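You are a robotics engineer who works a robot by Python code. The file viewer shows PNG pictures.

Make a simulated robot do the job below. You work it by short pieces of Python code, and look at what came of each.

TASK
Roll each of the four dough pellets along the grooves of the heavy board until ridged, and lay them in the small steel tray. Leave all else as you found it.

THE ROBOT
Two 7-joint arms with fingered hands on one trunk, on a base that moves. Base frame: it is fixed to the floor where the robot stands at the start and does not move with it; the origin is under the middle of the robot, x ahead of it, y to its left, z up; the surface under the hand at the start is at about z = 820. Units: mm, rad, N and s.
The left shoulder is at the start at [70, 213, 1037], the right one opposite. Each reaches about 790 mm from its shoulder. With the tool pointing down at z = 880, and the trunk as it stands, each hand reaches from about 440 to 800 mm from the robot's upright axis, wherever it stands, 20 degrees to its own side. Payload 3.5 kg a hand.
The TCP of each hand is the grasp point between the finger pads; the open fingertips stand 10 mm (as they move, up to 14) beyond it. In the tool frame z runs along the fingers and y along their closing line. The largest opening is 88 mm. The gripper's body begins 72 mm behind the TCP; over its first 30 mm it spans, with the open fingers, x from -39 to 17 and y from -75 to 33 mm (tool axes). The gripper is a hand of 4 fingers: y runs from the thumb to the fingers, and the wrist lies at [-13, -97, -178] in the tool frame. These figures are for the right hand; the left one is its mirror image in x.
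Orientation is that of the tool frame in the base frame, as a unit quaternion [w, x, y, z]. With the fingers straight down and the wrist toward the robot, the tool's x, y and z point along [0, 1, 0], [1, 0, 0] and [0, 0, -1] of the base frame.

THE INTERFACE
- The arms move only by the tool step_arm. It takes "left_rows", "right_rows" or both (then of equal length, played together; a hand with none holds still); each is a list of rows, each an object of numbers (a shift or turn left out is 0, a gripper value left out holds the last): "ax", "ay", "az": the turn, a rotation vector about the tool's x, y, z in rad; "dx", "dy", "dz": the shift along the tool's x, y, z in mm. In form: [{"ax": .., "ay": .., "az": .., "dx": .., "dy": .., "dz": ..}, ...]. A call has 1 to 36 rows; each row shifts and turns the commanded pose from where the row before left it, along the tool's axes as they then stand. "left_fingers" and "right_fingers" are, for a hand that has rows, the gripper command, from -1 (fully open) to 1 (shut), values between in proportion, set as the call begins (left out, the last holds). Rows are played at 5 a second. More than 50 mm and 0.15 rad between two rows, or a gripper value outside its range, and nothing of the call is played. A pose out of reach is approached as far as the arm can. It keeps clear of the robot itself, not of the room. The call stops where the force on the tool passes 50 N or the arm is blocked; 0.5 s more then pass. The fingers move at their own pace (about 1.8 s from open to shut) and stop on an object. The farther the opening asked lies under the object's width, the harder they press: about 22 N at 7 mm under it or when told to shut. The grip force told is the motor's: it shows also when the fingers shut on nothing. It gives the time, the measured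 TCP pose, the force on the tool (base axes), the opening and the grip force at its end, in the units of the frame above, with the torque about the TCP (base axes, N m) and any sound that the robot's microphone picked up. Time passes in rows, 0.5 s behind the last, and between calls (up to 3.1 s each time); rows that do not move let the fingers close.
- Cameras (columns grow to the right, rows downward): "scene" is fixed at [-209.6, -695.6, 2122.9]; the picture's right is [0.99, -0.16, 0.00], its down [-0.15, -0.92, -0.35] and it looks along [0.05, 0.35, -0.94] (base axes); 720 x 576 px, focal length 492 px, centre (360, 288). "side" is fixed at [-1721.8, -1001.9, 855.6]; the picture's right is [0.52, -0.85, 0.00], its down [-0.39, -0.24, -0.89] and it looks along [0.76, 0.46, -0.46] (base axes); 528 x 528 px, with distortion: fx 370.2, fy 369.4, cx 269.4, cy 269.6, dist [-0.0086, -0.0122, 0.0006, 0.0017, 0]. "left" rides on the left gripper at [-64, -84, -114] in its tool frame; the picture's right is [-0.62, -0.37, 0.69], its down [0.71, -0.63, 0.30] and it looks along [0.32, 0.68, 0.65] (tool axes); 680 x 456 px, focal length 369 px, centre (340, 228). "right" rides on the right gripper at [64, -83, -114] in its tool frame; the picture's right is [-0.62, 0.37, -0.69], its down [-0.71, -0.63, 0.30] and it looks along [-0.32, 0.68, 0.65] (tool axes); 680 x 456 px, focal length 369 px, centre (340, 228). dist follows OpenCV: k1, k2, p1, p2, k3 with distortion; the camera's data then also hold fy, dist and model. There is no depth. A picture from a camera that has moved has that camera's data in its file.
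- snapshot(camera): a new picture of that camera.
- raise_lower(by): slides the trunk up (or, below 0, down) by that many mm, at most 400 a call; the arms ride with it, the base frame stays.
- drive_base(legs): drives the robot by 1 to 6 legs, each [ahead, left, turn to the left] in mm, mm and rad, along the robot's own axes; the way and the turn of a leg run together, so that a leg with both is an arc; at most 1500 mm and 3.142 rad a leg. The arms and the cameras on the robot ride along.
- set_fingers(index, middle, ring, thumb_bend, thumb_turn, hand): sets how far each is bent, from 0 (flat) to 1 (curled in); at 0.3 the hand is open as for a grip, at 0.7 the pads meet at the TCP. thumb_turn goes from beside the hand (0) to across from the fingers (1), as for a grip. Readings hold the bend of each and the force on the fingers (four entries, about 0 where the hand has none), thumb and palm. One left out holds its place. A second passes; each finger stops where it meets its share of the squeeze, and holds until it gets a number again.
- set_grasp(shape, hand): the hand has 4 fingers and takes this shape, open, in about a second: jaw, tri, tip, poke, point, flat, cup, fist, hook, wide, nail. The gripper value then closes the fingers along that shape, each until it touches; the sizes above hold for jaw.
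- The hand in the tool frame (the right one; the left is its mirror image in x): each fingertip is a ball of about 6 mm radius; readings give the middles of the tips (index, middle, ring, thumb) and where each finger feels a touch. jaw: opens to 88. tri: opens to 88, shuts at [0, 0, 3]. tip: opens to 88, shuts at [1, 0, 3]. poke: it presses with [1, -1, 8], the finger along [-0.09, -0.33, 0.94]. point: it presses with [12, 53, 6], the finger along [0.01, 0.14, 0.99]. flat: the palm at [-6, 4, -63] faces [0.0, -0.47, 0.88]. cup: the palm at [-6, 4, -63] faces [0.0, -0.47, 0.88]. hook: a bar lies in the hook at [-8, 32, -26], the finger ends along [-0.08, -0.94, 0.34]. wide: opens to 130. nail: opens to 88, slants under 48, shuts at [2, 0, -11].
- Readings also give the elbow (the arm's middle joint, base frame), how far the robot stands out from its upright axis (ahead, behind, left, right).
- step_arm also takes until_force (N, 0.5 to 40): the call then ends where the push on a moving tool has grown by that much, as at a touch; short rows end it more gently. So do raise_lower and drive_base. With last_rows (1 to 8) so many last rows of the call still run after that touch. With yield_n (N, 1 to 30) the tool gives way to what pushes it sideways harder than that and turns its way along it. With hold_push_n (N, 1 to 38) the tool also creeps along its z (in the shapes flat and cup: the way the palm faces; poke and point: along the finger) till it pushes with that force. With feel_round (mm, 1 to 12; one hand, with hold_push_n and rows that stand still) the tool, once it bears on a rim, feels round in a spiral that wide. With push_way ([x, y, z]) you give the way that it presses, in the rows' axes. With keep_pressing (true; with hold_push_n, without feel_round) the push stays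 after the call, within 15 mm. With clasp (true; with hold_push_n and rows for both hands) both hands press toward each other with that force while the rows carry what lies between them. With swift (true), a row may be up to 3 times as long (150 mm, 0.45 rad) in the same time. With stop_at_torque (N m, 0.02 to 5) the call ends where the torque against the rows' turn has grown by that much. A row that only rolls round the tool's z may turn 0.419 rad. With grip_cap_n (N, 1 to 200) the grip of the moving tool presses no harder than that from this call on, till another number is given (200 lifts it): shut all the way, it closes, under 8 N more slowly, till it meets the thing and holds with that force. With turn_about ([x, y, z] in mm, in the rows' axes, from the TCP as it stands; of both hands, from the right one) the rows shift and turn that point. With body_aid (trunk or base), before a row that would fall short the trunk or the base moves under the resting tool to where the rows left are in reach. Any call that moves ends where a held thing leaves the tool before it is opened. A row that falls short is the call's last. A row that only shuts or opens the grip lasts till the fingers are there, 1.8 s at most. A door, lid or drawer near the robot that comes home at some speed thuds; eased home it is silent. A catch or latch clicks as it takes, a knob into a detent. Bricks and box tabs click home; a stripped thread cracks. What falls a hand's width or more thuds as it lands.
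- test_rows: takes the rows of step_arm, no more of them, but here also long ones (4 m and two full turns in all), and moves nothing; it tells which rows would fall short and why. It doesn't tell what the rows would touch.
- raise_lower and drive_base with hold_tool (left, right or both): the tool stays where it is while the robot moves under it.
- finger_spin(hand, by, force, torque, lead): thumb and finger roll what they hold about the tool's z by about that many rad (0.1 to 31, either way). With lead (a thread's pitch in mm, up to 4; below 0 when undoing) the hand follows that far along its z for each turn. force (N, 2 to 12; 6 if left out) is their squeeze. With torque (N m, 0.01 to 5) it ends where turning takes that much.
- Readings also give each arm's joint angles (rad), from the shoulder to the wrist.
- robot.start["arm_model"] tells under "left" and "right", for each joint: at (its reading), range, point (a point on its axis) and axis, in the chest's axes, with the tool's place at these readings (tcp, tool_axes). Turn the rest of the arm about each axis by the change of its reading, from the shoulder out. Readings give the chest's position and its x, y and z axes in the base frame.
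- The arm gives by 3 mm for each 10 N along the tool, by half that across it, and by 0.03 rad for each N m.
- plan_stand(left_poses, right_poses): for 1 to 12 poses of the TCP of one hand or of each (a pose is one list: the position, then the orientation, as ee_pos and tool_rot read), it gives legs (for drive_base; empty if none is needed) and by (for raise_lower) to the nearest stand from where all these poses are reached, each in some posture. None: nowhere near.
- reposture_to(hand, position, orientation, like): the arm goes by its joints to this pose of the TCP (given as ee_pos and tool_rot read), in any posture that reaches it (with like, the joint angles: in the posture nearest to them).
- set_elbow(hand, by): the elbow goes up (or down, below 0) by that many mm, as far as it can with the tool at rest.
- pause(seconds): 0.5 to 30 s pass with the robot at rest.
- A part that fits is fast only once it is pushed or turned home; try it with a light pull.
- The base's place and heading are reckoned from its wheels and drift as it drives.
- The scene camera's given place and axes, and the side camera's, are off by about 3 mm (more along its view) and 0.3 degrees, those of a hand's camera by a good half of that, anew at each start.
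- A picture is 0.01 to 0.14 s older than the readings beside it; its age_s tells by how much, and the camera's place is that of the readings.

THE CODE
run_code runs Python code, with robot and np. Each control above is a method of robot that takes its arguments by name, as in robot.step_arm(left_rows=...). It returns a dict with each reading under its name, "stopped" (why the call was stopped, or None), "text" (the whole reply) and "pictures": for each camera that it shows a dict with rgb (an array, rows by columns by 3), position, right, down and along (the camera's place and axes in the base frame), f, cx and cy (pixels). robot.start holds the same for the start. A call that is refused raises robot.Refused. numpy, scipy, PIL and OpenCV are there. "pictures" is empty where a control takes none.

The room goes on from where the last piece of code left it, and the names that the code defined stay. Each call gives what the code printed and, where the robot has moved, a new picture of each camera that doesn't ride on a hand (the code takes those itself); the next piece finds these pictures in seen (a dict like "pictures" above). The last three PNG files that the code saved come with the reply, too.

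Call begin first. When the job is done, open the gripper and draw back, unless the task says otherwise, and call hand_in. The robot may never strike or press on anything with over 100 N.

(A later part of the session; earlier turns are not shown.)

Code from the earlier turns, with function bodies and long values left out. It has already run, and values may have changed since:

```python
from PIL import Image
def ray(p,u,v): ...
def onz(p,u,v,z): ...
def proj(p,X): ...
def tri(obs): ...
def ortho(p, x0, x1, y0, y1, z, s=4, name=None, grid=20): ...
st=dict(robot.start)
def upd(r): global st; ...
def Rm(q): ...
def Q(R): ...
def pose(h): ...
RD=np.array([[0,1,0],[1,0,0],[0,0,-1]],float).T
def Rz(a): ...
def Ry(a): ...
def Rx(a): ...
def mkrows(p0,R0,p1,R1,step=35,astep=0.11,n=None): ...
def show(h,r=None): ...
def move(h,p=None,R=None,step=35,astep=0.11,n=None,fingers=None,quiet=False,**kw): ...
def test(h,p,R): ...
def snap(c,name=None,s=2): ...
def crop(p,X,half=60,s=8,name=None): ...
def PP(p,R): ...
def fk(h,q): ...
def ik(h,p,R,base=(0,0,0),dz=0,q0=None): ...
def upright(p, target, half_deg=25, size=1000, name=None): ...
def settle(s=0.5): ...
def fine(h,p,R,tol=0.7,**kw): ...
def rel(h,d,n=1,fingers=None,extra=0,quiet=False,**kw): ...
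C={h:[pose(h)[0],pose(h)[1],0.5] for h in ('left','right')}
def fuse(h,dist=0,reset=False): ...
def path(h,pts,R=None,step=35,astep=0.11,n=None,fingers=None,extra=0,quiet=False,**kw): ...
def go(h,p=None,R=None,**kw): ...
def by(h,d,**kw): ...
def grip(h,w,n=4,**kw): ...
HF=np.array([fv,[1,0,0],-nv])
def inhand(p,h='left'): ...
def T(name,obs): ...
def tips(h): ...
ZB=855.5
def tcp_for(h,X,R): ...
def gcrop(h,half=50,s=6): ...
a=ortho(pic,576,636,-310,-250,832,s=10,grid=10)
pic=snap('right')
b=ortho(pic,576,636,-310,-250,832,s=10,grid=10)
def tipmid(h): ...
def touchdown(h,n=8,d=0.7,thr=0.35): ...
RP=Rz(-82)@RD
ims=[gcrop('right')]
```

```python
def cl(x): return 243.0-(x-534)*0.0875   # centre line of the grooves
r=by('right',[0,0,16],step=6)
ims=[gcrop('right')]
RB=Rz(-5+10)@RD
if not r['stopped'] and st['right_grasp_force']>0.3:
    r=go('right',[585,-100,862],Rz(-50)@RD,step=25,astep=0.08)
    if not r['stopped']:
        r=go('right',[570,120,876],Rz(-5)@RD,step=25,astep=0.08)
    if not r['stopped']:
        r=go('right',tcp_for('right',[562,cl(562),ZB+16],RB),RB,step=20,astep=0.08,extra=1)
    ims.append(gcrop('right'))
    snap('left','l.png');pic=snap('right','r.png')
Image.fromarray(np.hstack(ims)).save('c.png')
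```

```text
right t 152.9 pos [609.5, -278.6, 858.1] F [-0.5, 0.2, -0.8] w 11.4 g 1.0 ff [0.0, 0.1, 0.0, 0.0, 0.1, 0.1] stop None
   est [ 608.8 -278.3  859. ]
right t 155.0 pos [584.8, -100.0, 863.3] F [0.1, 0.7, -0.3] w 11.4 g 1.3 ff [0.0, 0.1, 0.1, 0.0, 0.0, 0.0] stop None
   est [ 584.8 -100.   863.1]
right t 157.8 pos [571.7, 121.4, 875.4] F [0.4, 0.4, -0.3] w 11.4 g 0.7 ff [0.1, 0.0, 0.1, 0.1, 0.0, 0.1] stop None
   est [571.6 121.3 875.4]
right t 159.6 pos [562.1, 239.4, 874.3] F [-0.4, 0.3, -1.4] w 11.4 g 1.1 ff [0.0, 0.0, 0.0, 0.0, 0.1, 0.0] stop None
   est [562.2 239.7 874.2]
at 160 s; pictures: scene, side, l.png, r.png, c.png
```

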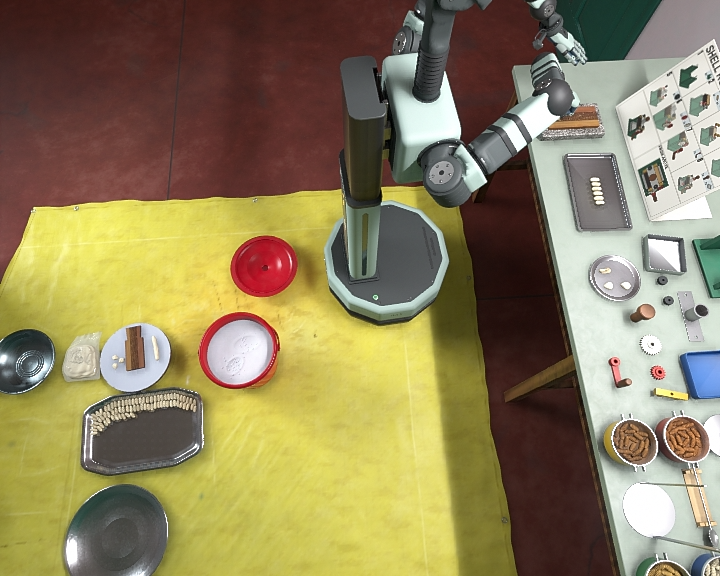

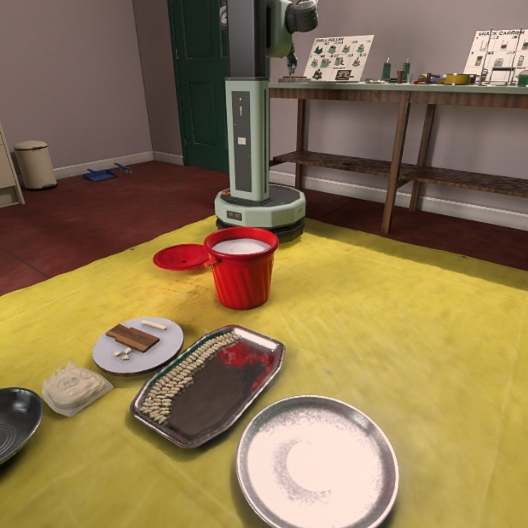

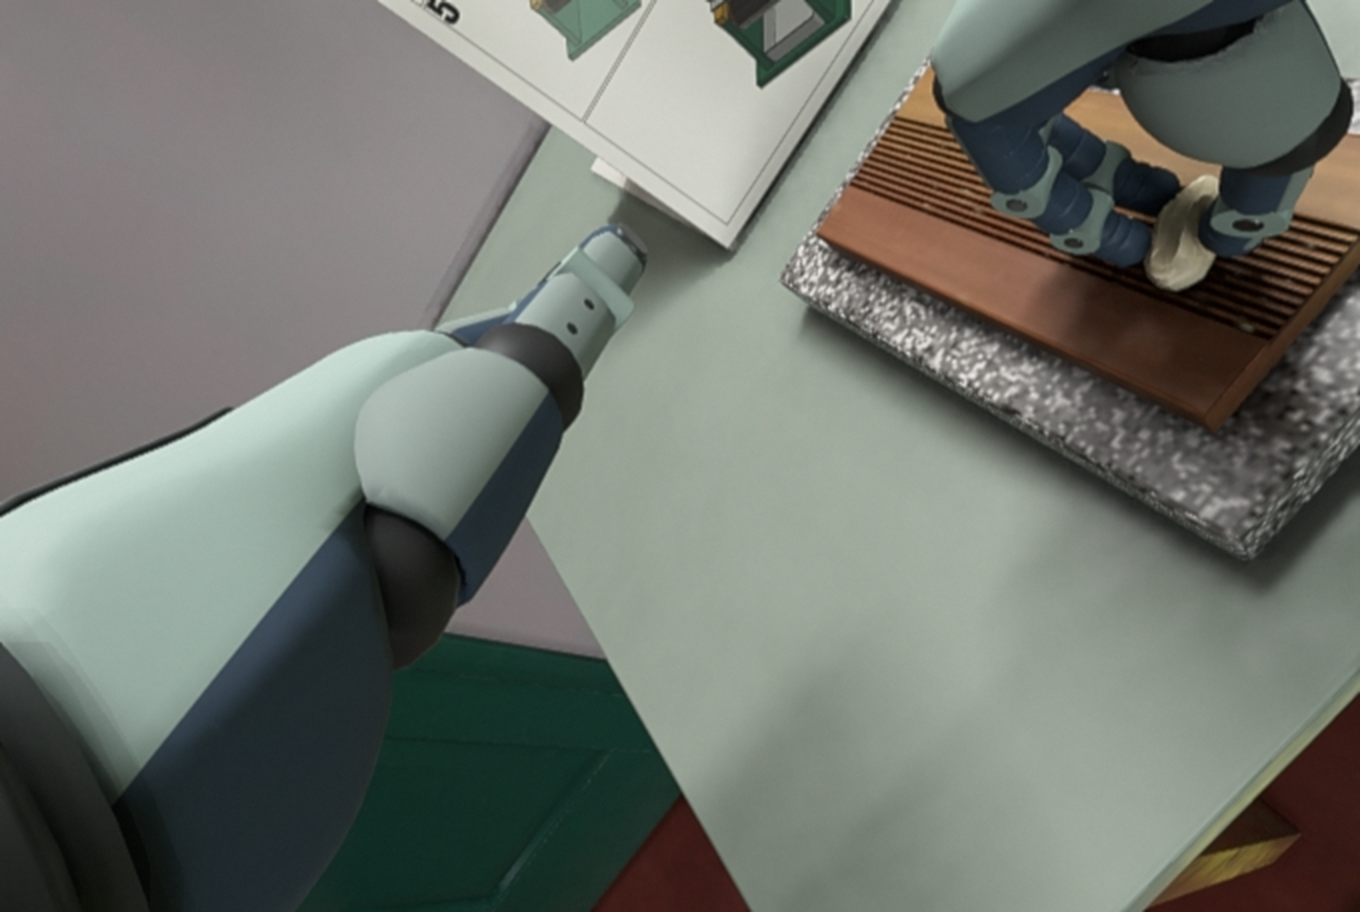

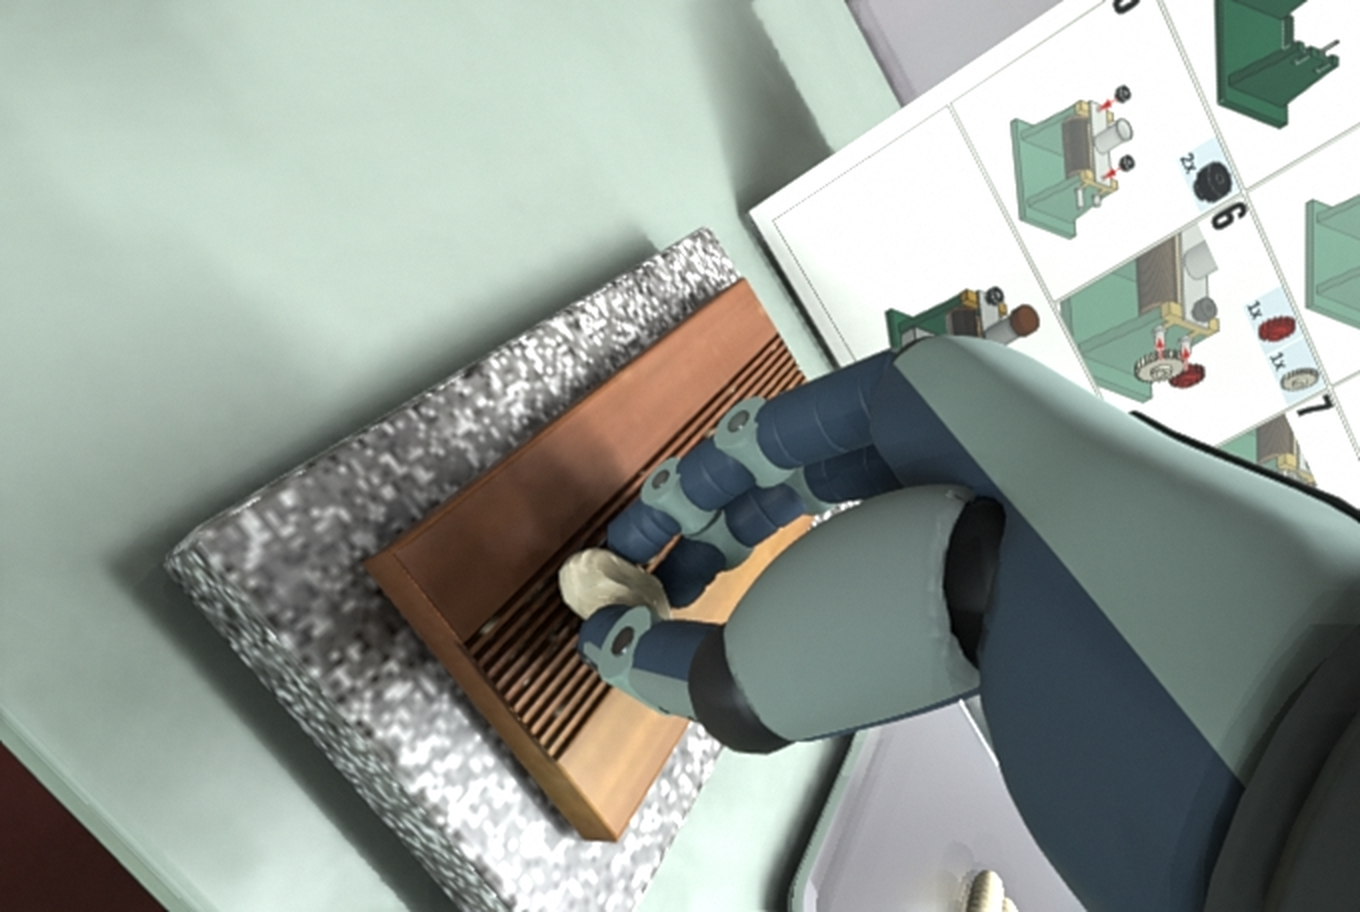

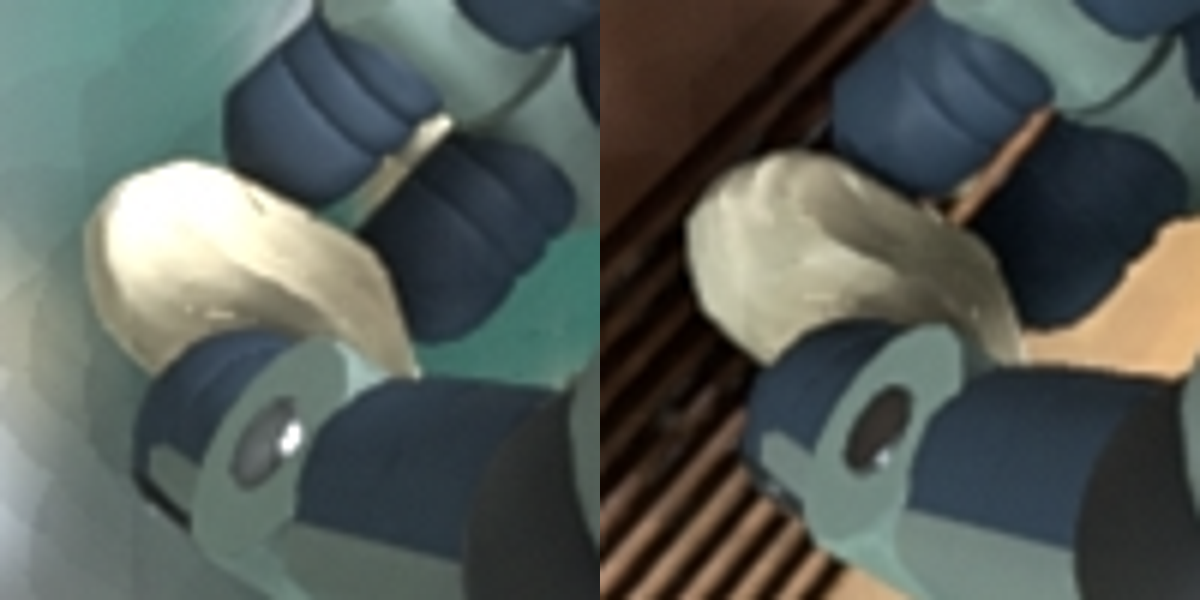

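```python
RB=Rz(-4)@RD
go('right',tcp_for('right',[562,cl(562),ZB+7.5],RB),RB,step=3,extra=1)
grip('right',28,n=3)
by('right',[0,0,25],step=6,quiet=True)
pr=snap('right')
go('right',[580,130,930],Rz(20)@RD,quiet=True)
RV=Rz(70)@Ry(-28)@RD
go('right',[610,80,885],RV,quiet=True)
LV=([555,275,915],Rz(-5)@RD)
go('left',*LV,extra=2,quiet=True)
pl=snap('left','l.png');ps=snap('right')
Image.fromarray(np.hstack([ortho(p,532,592,210,270,ZB+7,s=10,grid=10) for p in (pr,pl)])).save('a.png')
upright(ps,[562,240,862],8,900,'u.png');
```

```text
right t 160.5 pos [561.8, 241.6, 866.1] F [-0.8, 0.4, 2.4] w 11.4 g 1.2 ff [0.1, 0.0, 0.0, 0.0, 1.2, 0.0] stop None
   est [562.2 241.1 865.8]
right t 162.2 pos [561.9, 241.4, 866.5] F [1.1, -0.3, 3.9] w 29.1 g 0.0 ff [0.0, 0.0, 0.0, 0.1, 3.9, 0.0] stop None
at 169 s; pictures: scene, side, l.png, a.png, u.png
```

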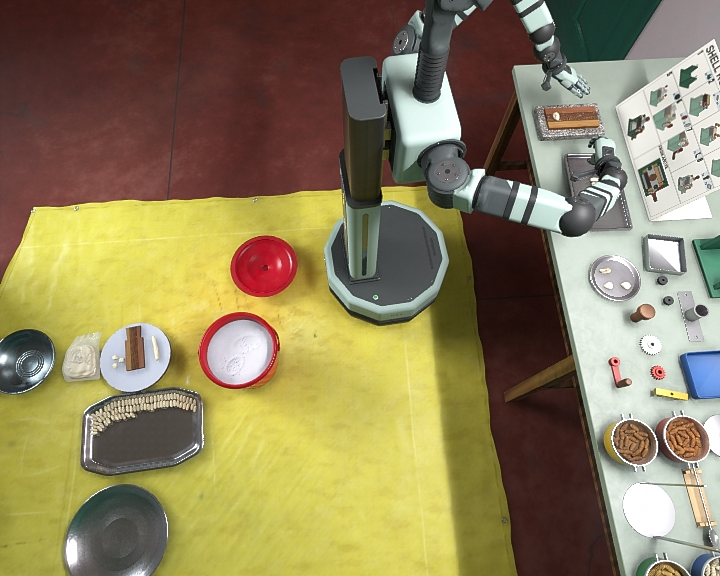

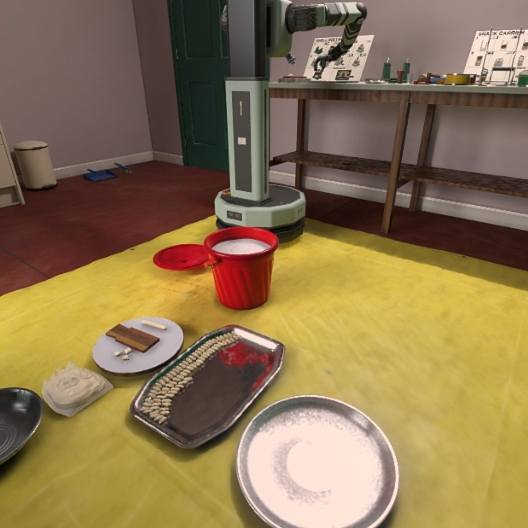

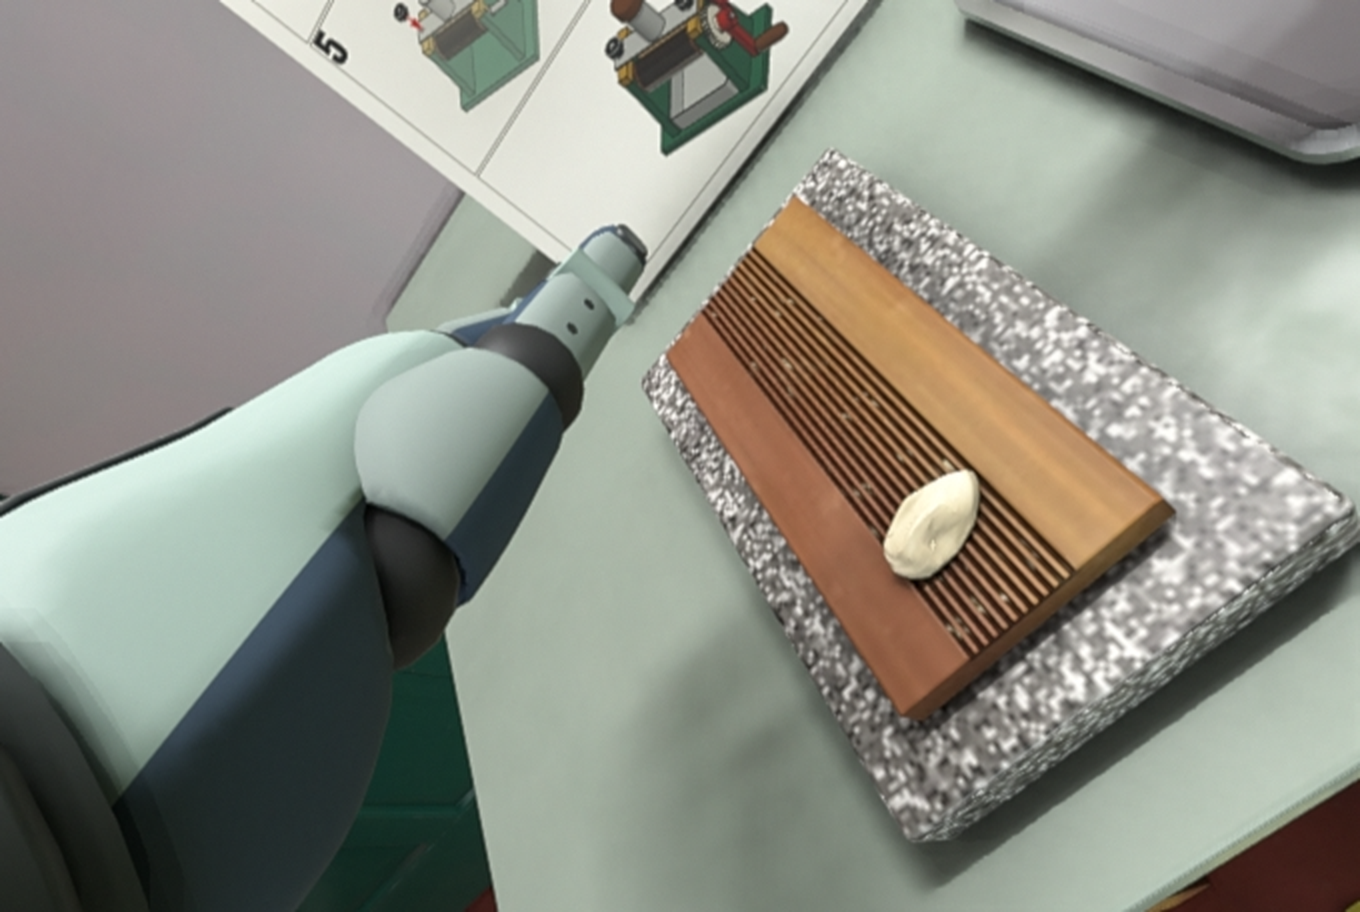

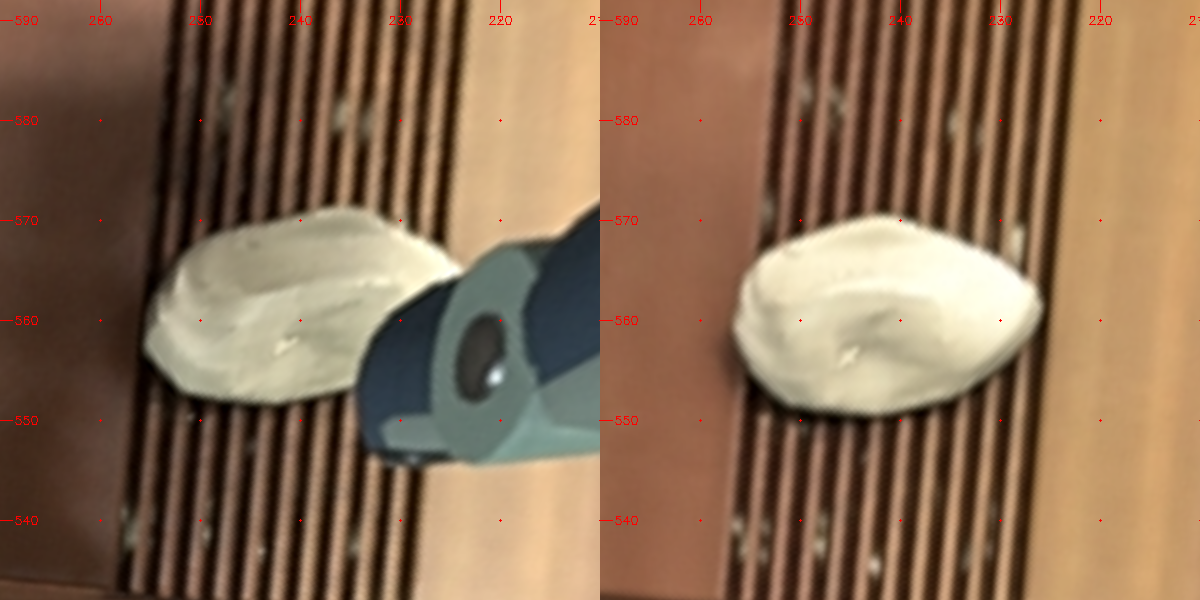

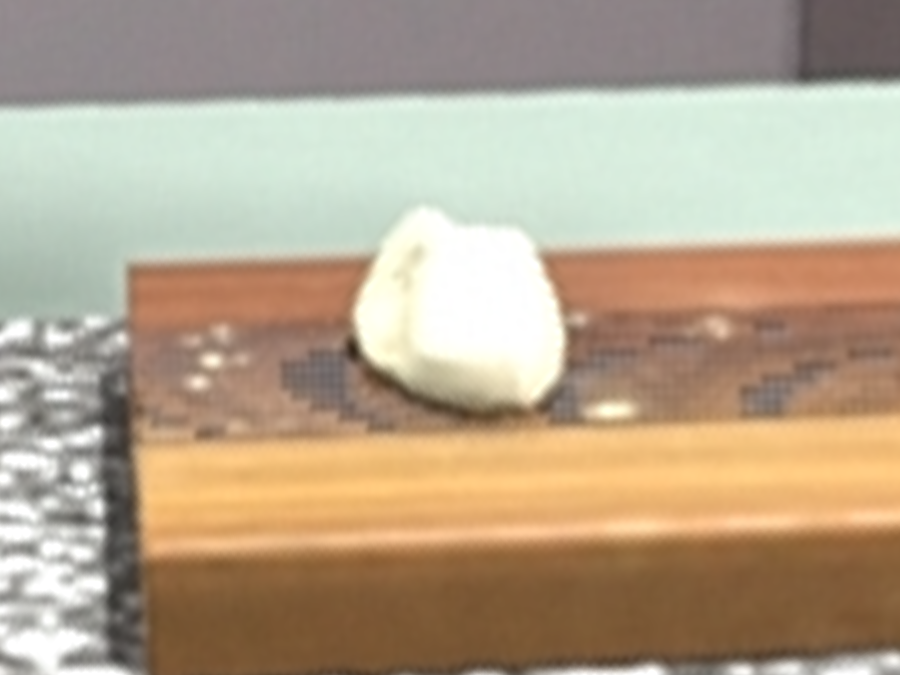

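```python
r=upd(robot.set_fingers(hand='left',middle=0.1))
r=upd(robot.set_fingers(hand='left',middle=0.025));settle(1)
print(st['left_bend'],[(HF@np.array(t)).round(1) for t in st['left_fingertips']])
RR_=Rz(-5)@Ry(-30.1)@RD
UF=[0,10,20,33,48.5,55,63,70];UH=[61.7,60.8,59.9,58.3,54.8,52.8,49.8,47]
GD=Rz(-5)@np.array([1.,0,0])
def rollpose(X,fc,g,lat=17.8):
    return np.array([X[0],X[1],ZB+g])-RR_@(HF.T@np.array([fc,lat,np.interp(fc,UF,UH)]))
X0=np.array([561,241.5])
print(rollpose(X0,54,13))
q,e,pts=ik('left',rollpose(X0,54,13),RR_,(30,129,0),60,st['left_joint angles']);print(q,e,pts)
go('left',rollpose(X0,54,60),RR_,quiet=True)
go('left',rollpose(X0,54,22),RR_,step=10,extra=2)
print(st['left_joint angles'],st['left_elbow'])
print(st['left_bend'],[(HF@np.array(t)).round(1) for t in st['left_fingertips']])
ps=snap('right');upright(ps,[562,240,868],12,1200,'u.png');pl=snap('left','l.png')
```

```text
[0.0, 0.02, 0.0, 0.7, 0.0] [array([ 61.1, -10.4,  56.1]), array([69.3,  9.4, 53.6]), array([62.9, 26.5, 56.6]), array([ 23.3, -33.9,  55.7])]
[507.53 228.31 813.54]
[ 1.77  0.46  0.71  2.24  0.3   1.44 -0.55] 0.00528987337419766 [[  99.6   273.5  1097.1 ]
 [  99.52  341.   1097.04]
 [ 177.28  380.21 1113.21]
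 [ 371.25  454.84 1131.04]
 [ 354.36  292.27  978.65]
 [ 336.26  255.94  918.82]
 [ 386.77  251.52  897.41]]
!! off target [ 0.37 -0.31 18.86] ["left hand out of reach, approached as far as the arm can: row 3 (row 3: the arm would meet the robot's body; short by 10.0 mm and 0.0 rad)"]
left t 175.4 pos [507.9, 228.0, 841.4] F [0.7, 0.3, 0.3] w 30.4 g 0.0 ff [0.1, 0.0, 0.0, 0.1, 0.1, 0.1] stop None
   est [507.9 228.  841.4]
[1.99, -0.386, 0.405, 2.253, 1.477, 1.096, 1.412] [356.9, 220.9, 1178.3]
[0.0, 0.02, 0.0, 0.7, 0.0] [array([ 61.1, -10.4,  56.1]), array([69.3,  9.4, 53.6]), array([62.9, 26.5, 56.6]), array([ 23.3, -33.9,  55.7])]
at 175 s; pictures: scene, side, u.png, l.png
```

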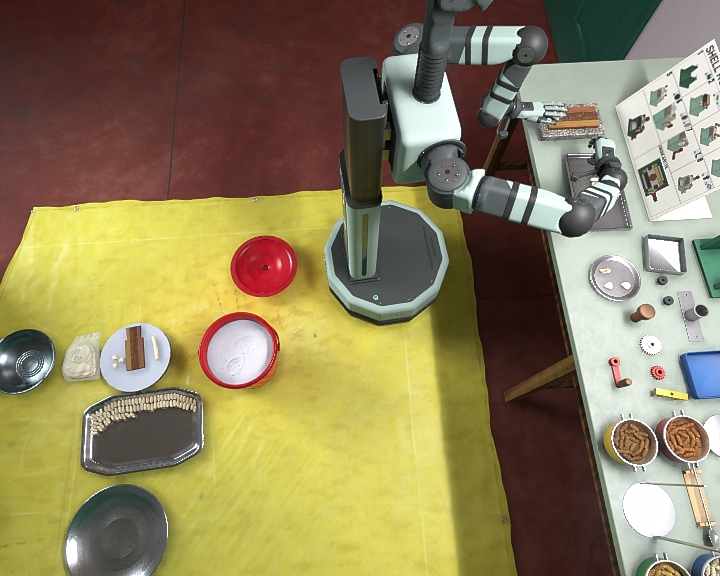

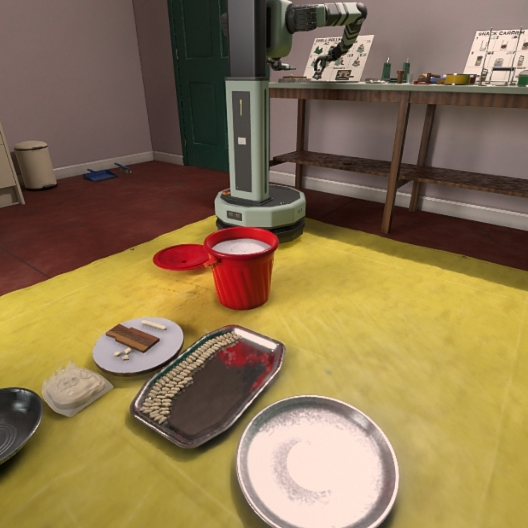

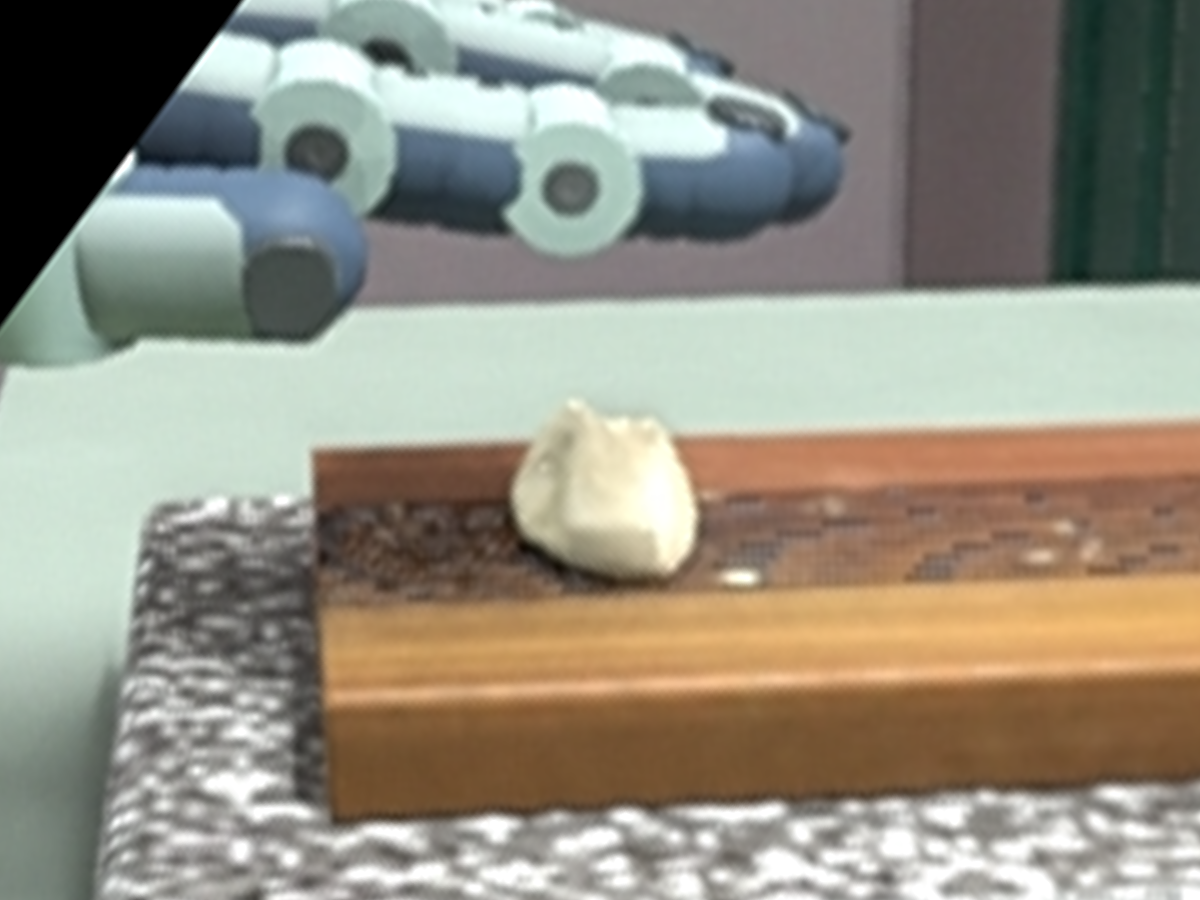

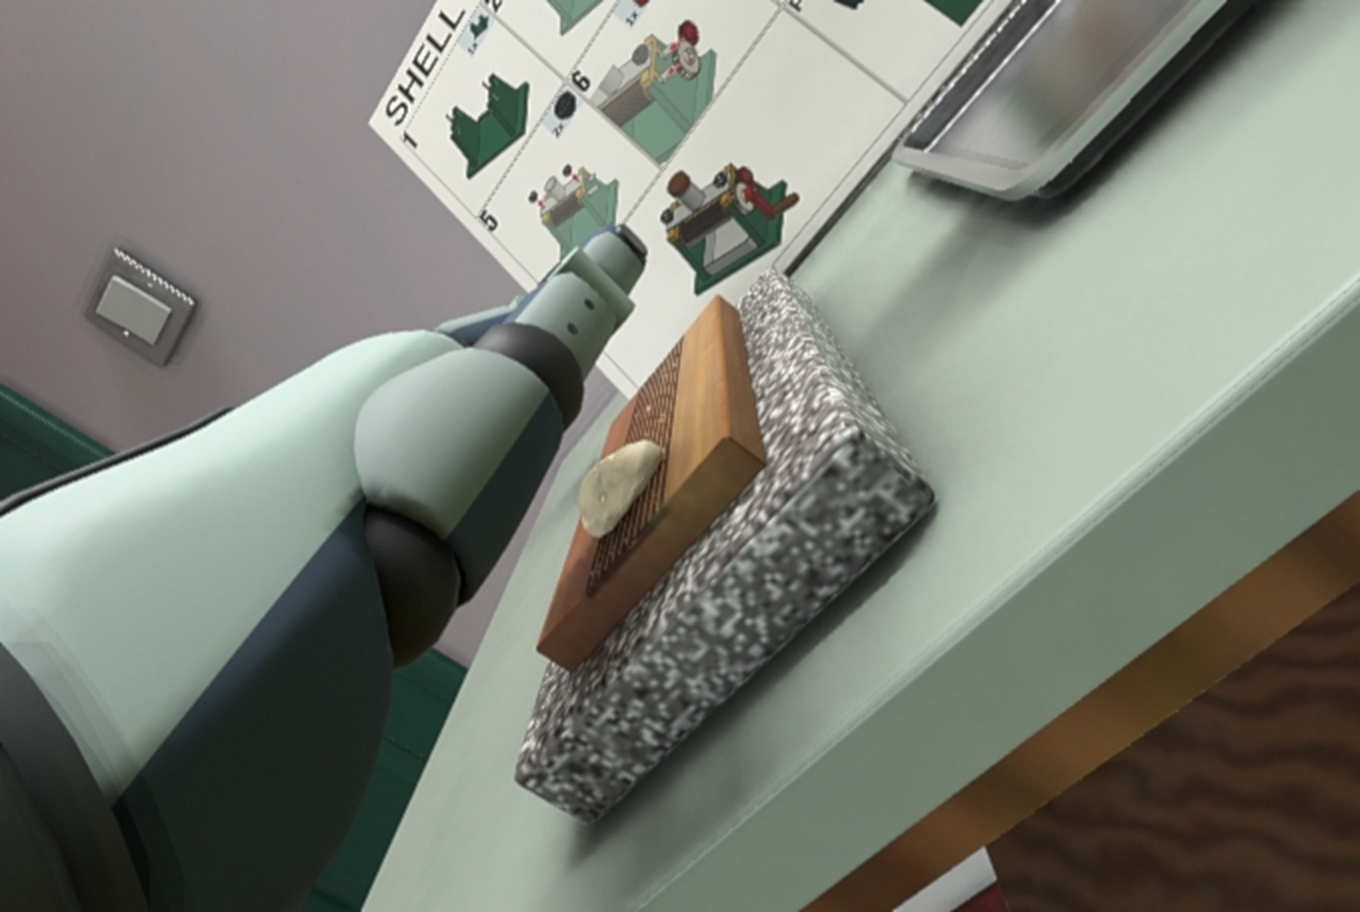

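```python
by('left',[20,0,45])
ph=rollpose([590,241.5],54,90)
q,e,pts=ik('left',ph,RR_,(30,129,0),60,[1.77,0.55,0.75,2.24,0.2,1.44,-0.6]);print(q,e)
r=upd(robot.reposture_to(hand='left',position=[float(x) for x in ph],orientation=Q(RR_),like=[float(x) for x in q]))
settle();fuse('left',reset=True);print(r['stopped'],st['left_joint angles'],st['left_elbow'],st['left_ee_pos'],ph)
p0,R0=C['left'][0],C['left'][1]
rows=mkrows(p0,R0,rollpose(X0,54,13),RR_,step=15)+mkrows(rollpose(X0,54,13),RR_,rollpose(X0+[100,-9],20,13),RR_,step=15)
print(robot.test_rows(left_rows=rows)['text'])
```

```text
left t 176.2 pos [527.8, 228.0, 885.4] F [-0.7, -0.3, -0.9] w 30.4 g 0.0 ff [0.0, 0.0, 0.0, 0.0, 0.1, 0.0] stop None
   est [527.8 228.  885.9]
[ 0.97  0.81  1.93  2.28  0.4   1.36 -1.45] 0.022613343782813024
None [0.974, 0.813, 1.92, 2.288, 0.41, 1.363, -1.435] [289.5, 535.8, 983.1] [535.8, 227.8, 890.8] [536.53 228.31 890.54]
every row is in reach
left fingertips at the last pose, as now bent (base frame): [[700.0, 202.0, 866.0], [711.0, 220.0, 863.0], [705.0, 239.0, 866.0], [660.0, 182.0, 865.0]]
at 180 s; pictures: scene, side
```

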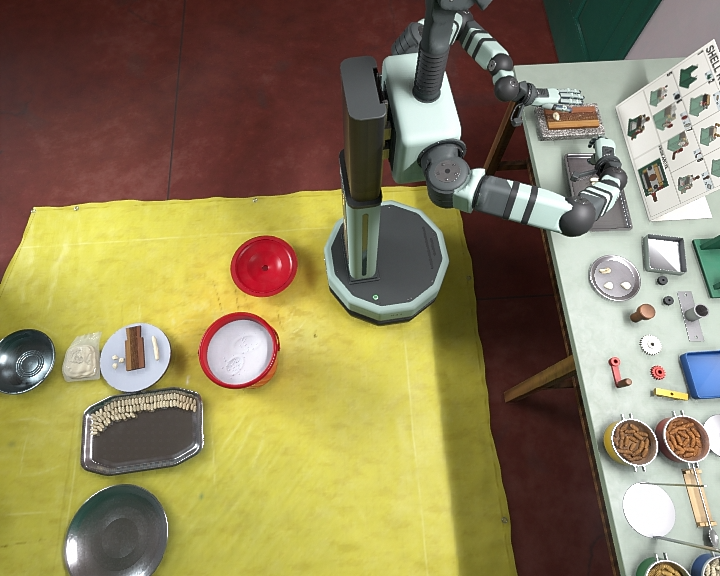

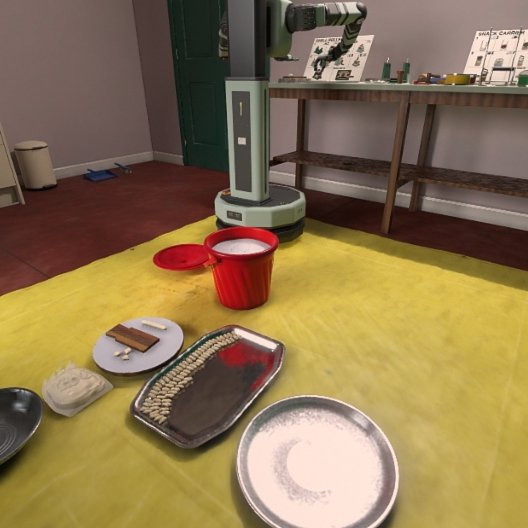

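```python
r=upd(robot.set_elbow(hand='left',by=100));settle();fuse('left');print(st['left_joint angles'],st['left_elbow'])
go('left',rollpose(X0,54,40),RR_,step=15,quiet=True)
ims=[]
def side(X,half=9,size=800): 
    ps=snap('right');return upright(ps,[X[0],X[1],865],half,size)['rgb']
for g in (22,17,15,13.5):
    r=go('left',rollpose(X0,54,g),RR_,step=6,extra=4,quiet=True)
    print(g,C['left'][0],st['left_ee_pos'],st['left_mean force'],st['left_finger forces'],st['left_joint angles'],r['stopped'])
    ims.append(side(X0))
Image.fromarray(np.vstack([np.hstack(ims[:2]),np.hstack(ims[2:])])).save('u.png');pl=snap('left','l.png')
```

```text
[1.171, 0.644, 1.909, 2.238, 1.452, 1.344, -0.415] [338.3, 497.5, 1008.5]
22 [507.75 228.5  822.4 ] [508.2, 228.9, 822.1] [0.16, 0.16, -0.12] [0.0, 0.0, 0.1, 0.0, 0.1, 0.0] [1.539, 0.534, 1.141, 2.227, 1.15, 1.457, -0.079] None
17 [507.94 228.77 817.35] [509.1, 230.1, 816.8] [0.23, -0.16, 0.24] [0.0, 0.0, 0.0, 0.1, 0.0, 0.0] [1.545, 0.515, 1.11, 2.215, 1.148, 1.468, -0.049] None
15 [507.57 228.22 815.55] [507.7, 227.9, 815.6] [0.08, 0.24, 0.0] [0.0, 0.0, 0.1, 0.0, 0.1, 0.0] [1.543, 0.51, 1.107, 2.211, 1.145, 1.471, -0.047] None
13.5 [507.68 228.31 814.19] [508.3, 228.3, 814.8] [-0.18, -0.22, 0.09] [0.0, 0.1, 0.1, 0.1, 0.0, 0.0] [1.548, 0.504, 1.096, 2.21, 1.145, 1.471, -0.038] None
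at 189 s; pictures: scene, side, u.png, l.png
```

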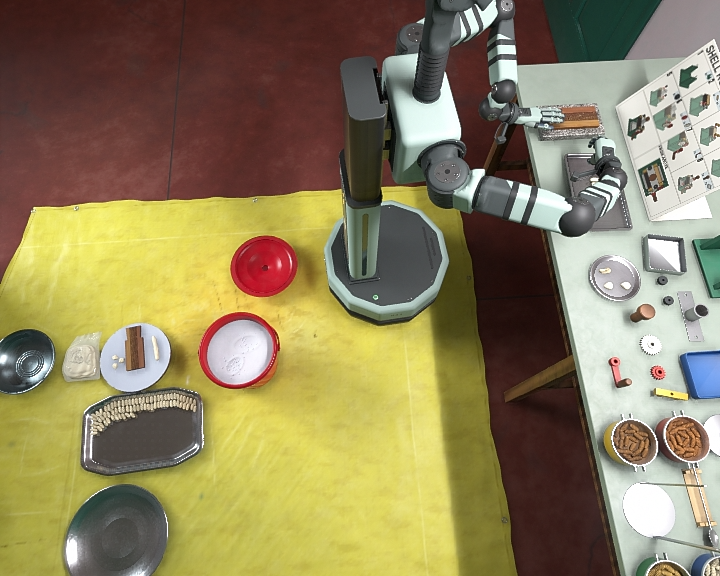

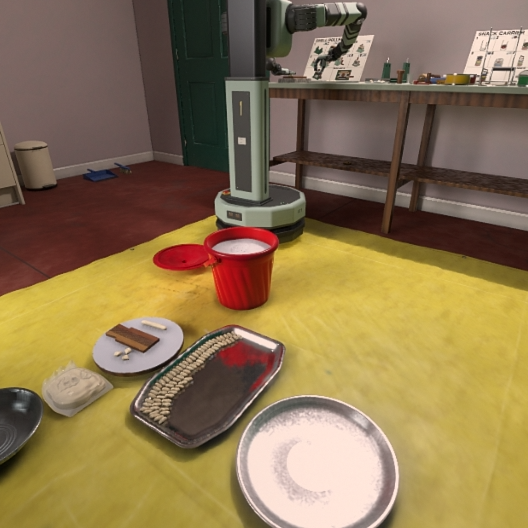

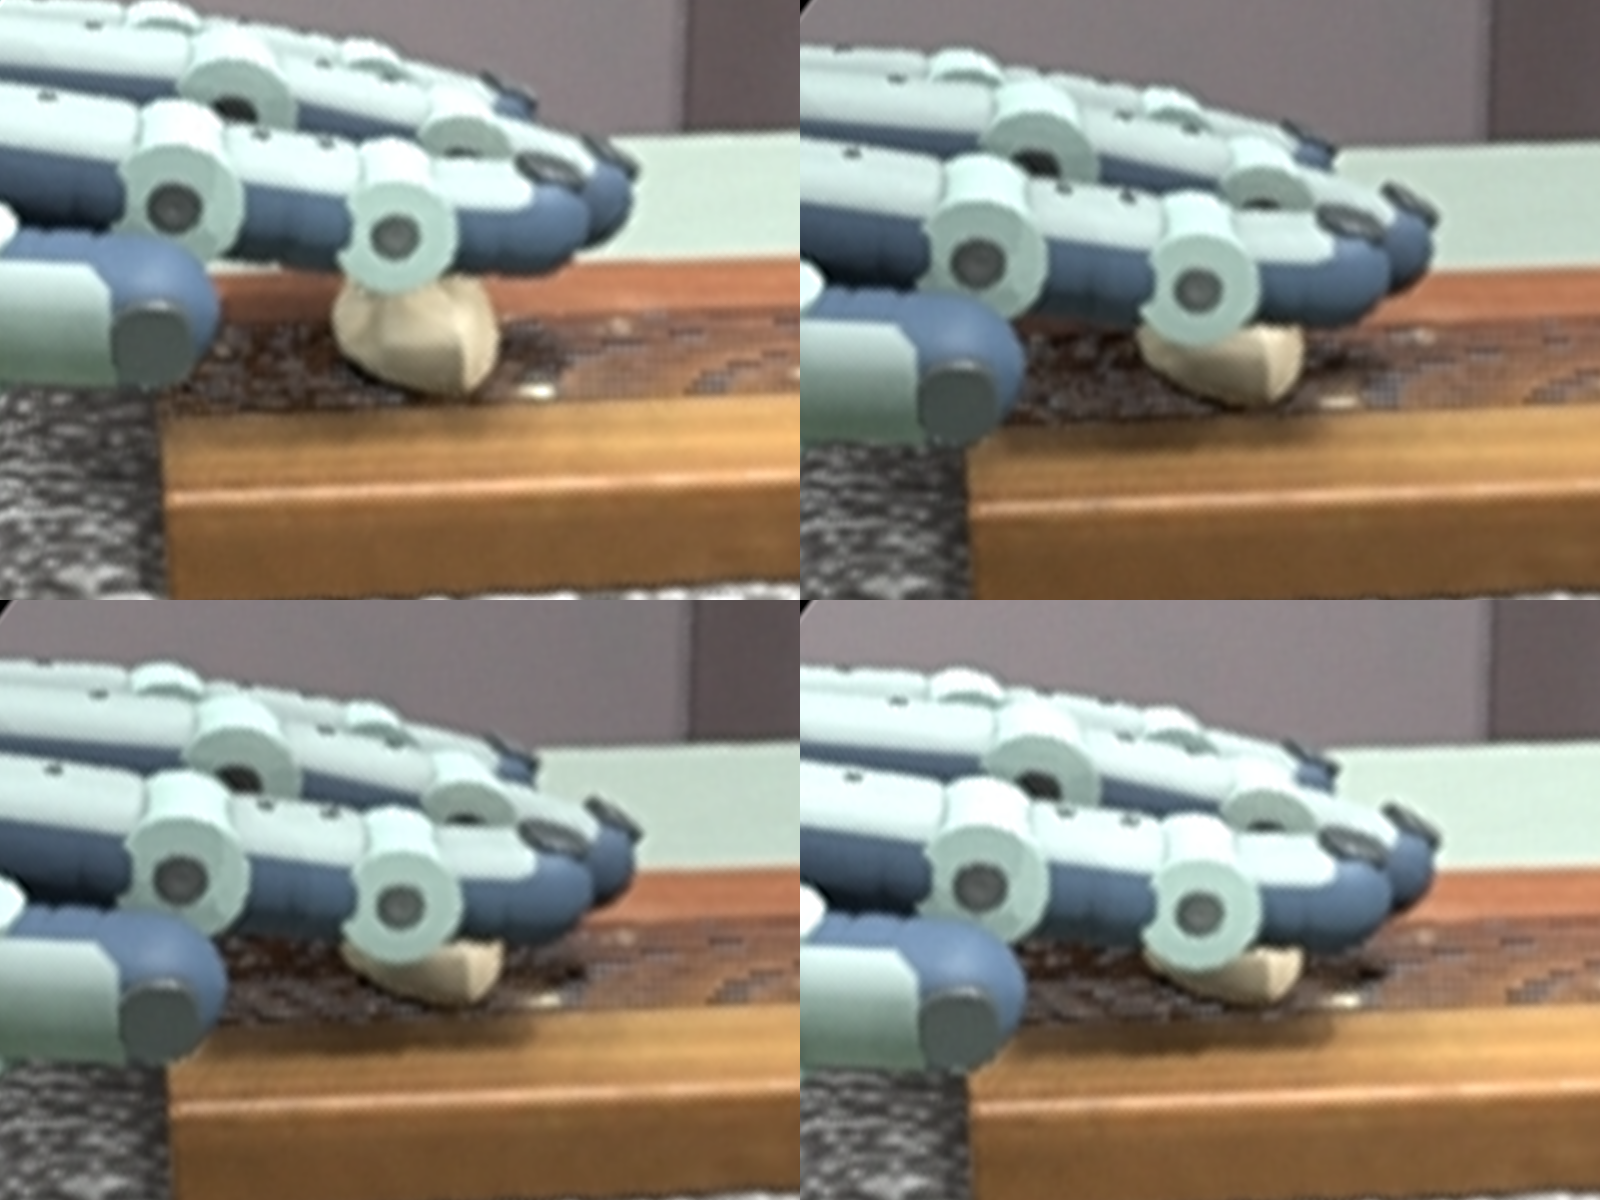

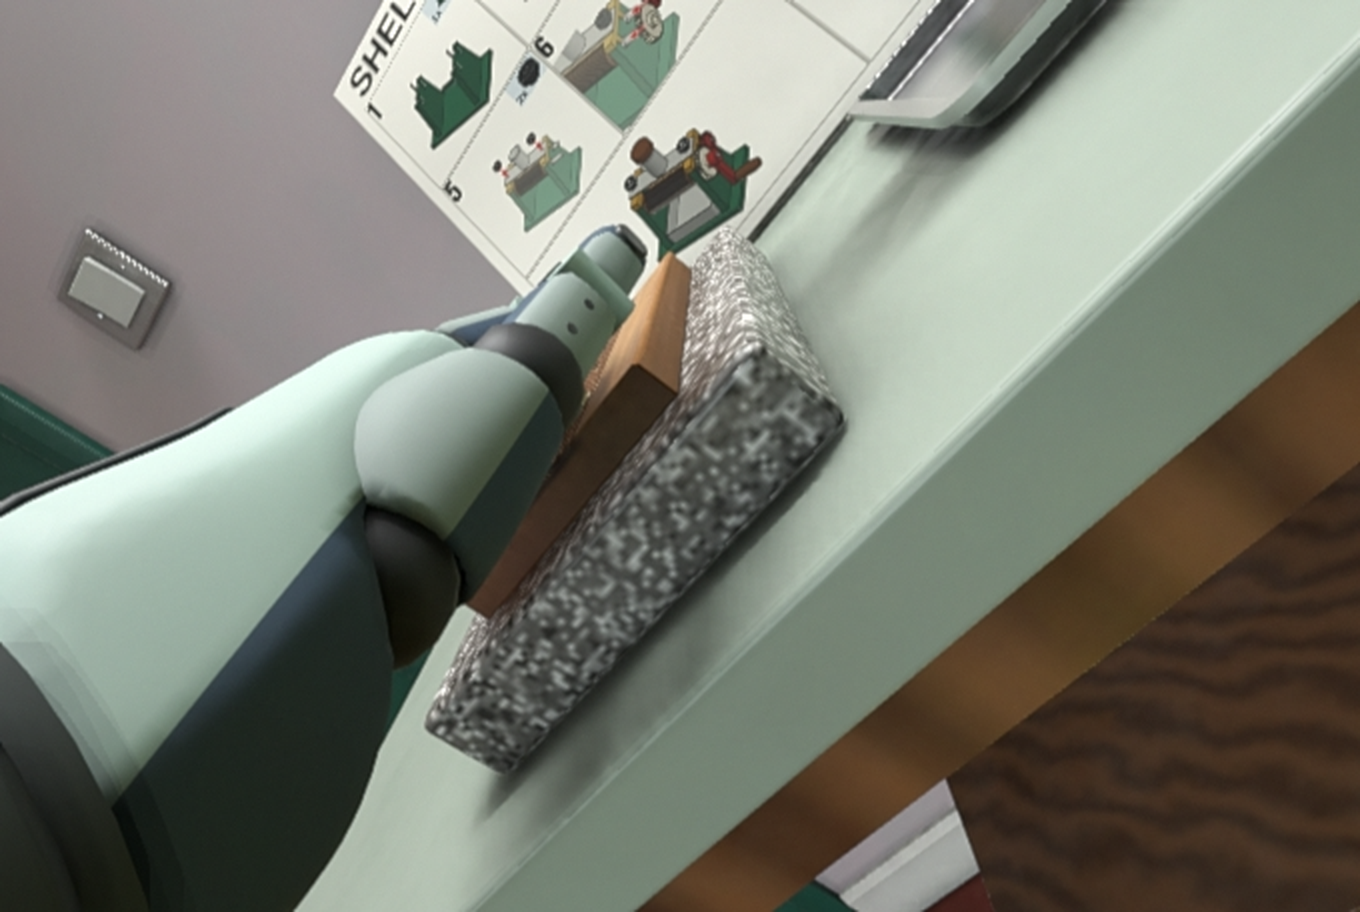

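```python
def fz(s=1.5):
    settle(s);return st['left_mean force']
print('f0',fz())
go('left',rollpose(X0,54,12),RR_,step=6,extra=1,quiet=True);print('g12',fz(),st['left_finger forces'])
def stroke(X,f0,f1,g0,g1=None,ds=2.0,lat=17.8,k=1.0):
    g1=g0 if g1 is None else g1
    n=int(np.ceil(abs(f0-f1)/ds));pts=[]
    for i in range(1,n+1):
        t=i/n;f=f0+(f1-f0)*t;Xi=np.array(X)+GD[:2]*(f0-f)*k
        pts.append(rollpose(Xi,f,g0+(g1-g0)*t,lat))
    r=path('left',pts,RR_,n=1,quiet=True)
    if r['stopped']: print('STOP',r['stopped'])
    return Xi
ims=[side(X0+[15,0],10)]
X=X0.copy()
for f0,f1 in ((54,46),(46,38),(38,30)):
    X=stroke(X,f0,f1,12);print(X,st['left_wrist_force'],fz(1),st['left_finger forces'],C['left'][0],st['left_ee_pos'])
    ims.append(side(X0+[15,0],10))
Image.fromarray(np.vstack([np.hstack(ims[:2]),np.hstack(ims[2:])])).save('u.png')
by('left',[0,0,30],step=8,quiet=True)
def look(X,name='a.png'):
    go('left',[X[0]-5,X[1]+30,905],Rz(-5)@RD,extra=2,quiet=True)
    pl=snap('left');ps=snap('right')
    a=ortho(pl,X[0]-30,X[0]+30,X[1]-30,X[1]+30,ZB+7,s=12,grid=10)
    b=upright(ps,[X[0],X[1],863],6,960)['rgb']
    Image.fromarray(np.hstack([a,b])).save(name);return pl,ps
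pl,ps=look(X)
```

```text
f0 [0.07, 0.04, 0.08]
g12 [-0.09, 0.17, 0.34] [0.0, 0.1, 0.0, 0.0, 0.1, 0.1]
[568.97 240.8 ] [0.1, 0.8, 0.4] [-0.01, 0.02, 0.43] [0.0, 0.0, 0.1, 0.0, 0.1, 0.0] [523.57 227.12 810.71] [523.9, 227.9, 811.1]
[576.94 240.11] [-0.2, 0.0, 0.6] [-0.08, -0.08, 0.2] [0.0, 0.1, 0.0, 0.1, 0.0, 0.0] [539.54 225.68 809.08] [539.3, 226.9, 809.3]
[584.91 239.41] [-0.8, -1.0, 1.3] [-0.13, 0.09, 0.74] [0.0, 0.0, 0.1, 0.1, 0.4, 0.0] [555.51 224.02 807.69] [555.4, 223.6, 807.2]
at 202 s; pictures: scene, side, u.png, a.png
```

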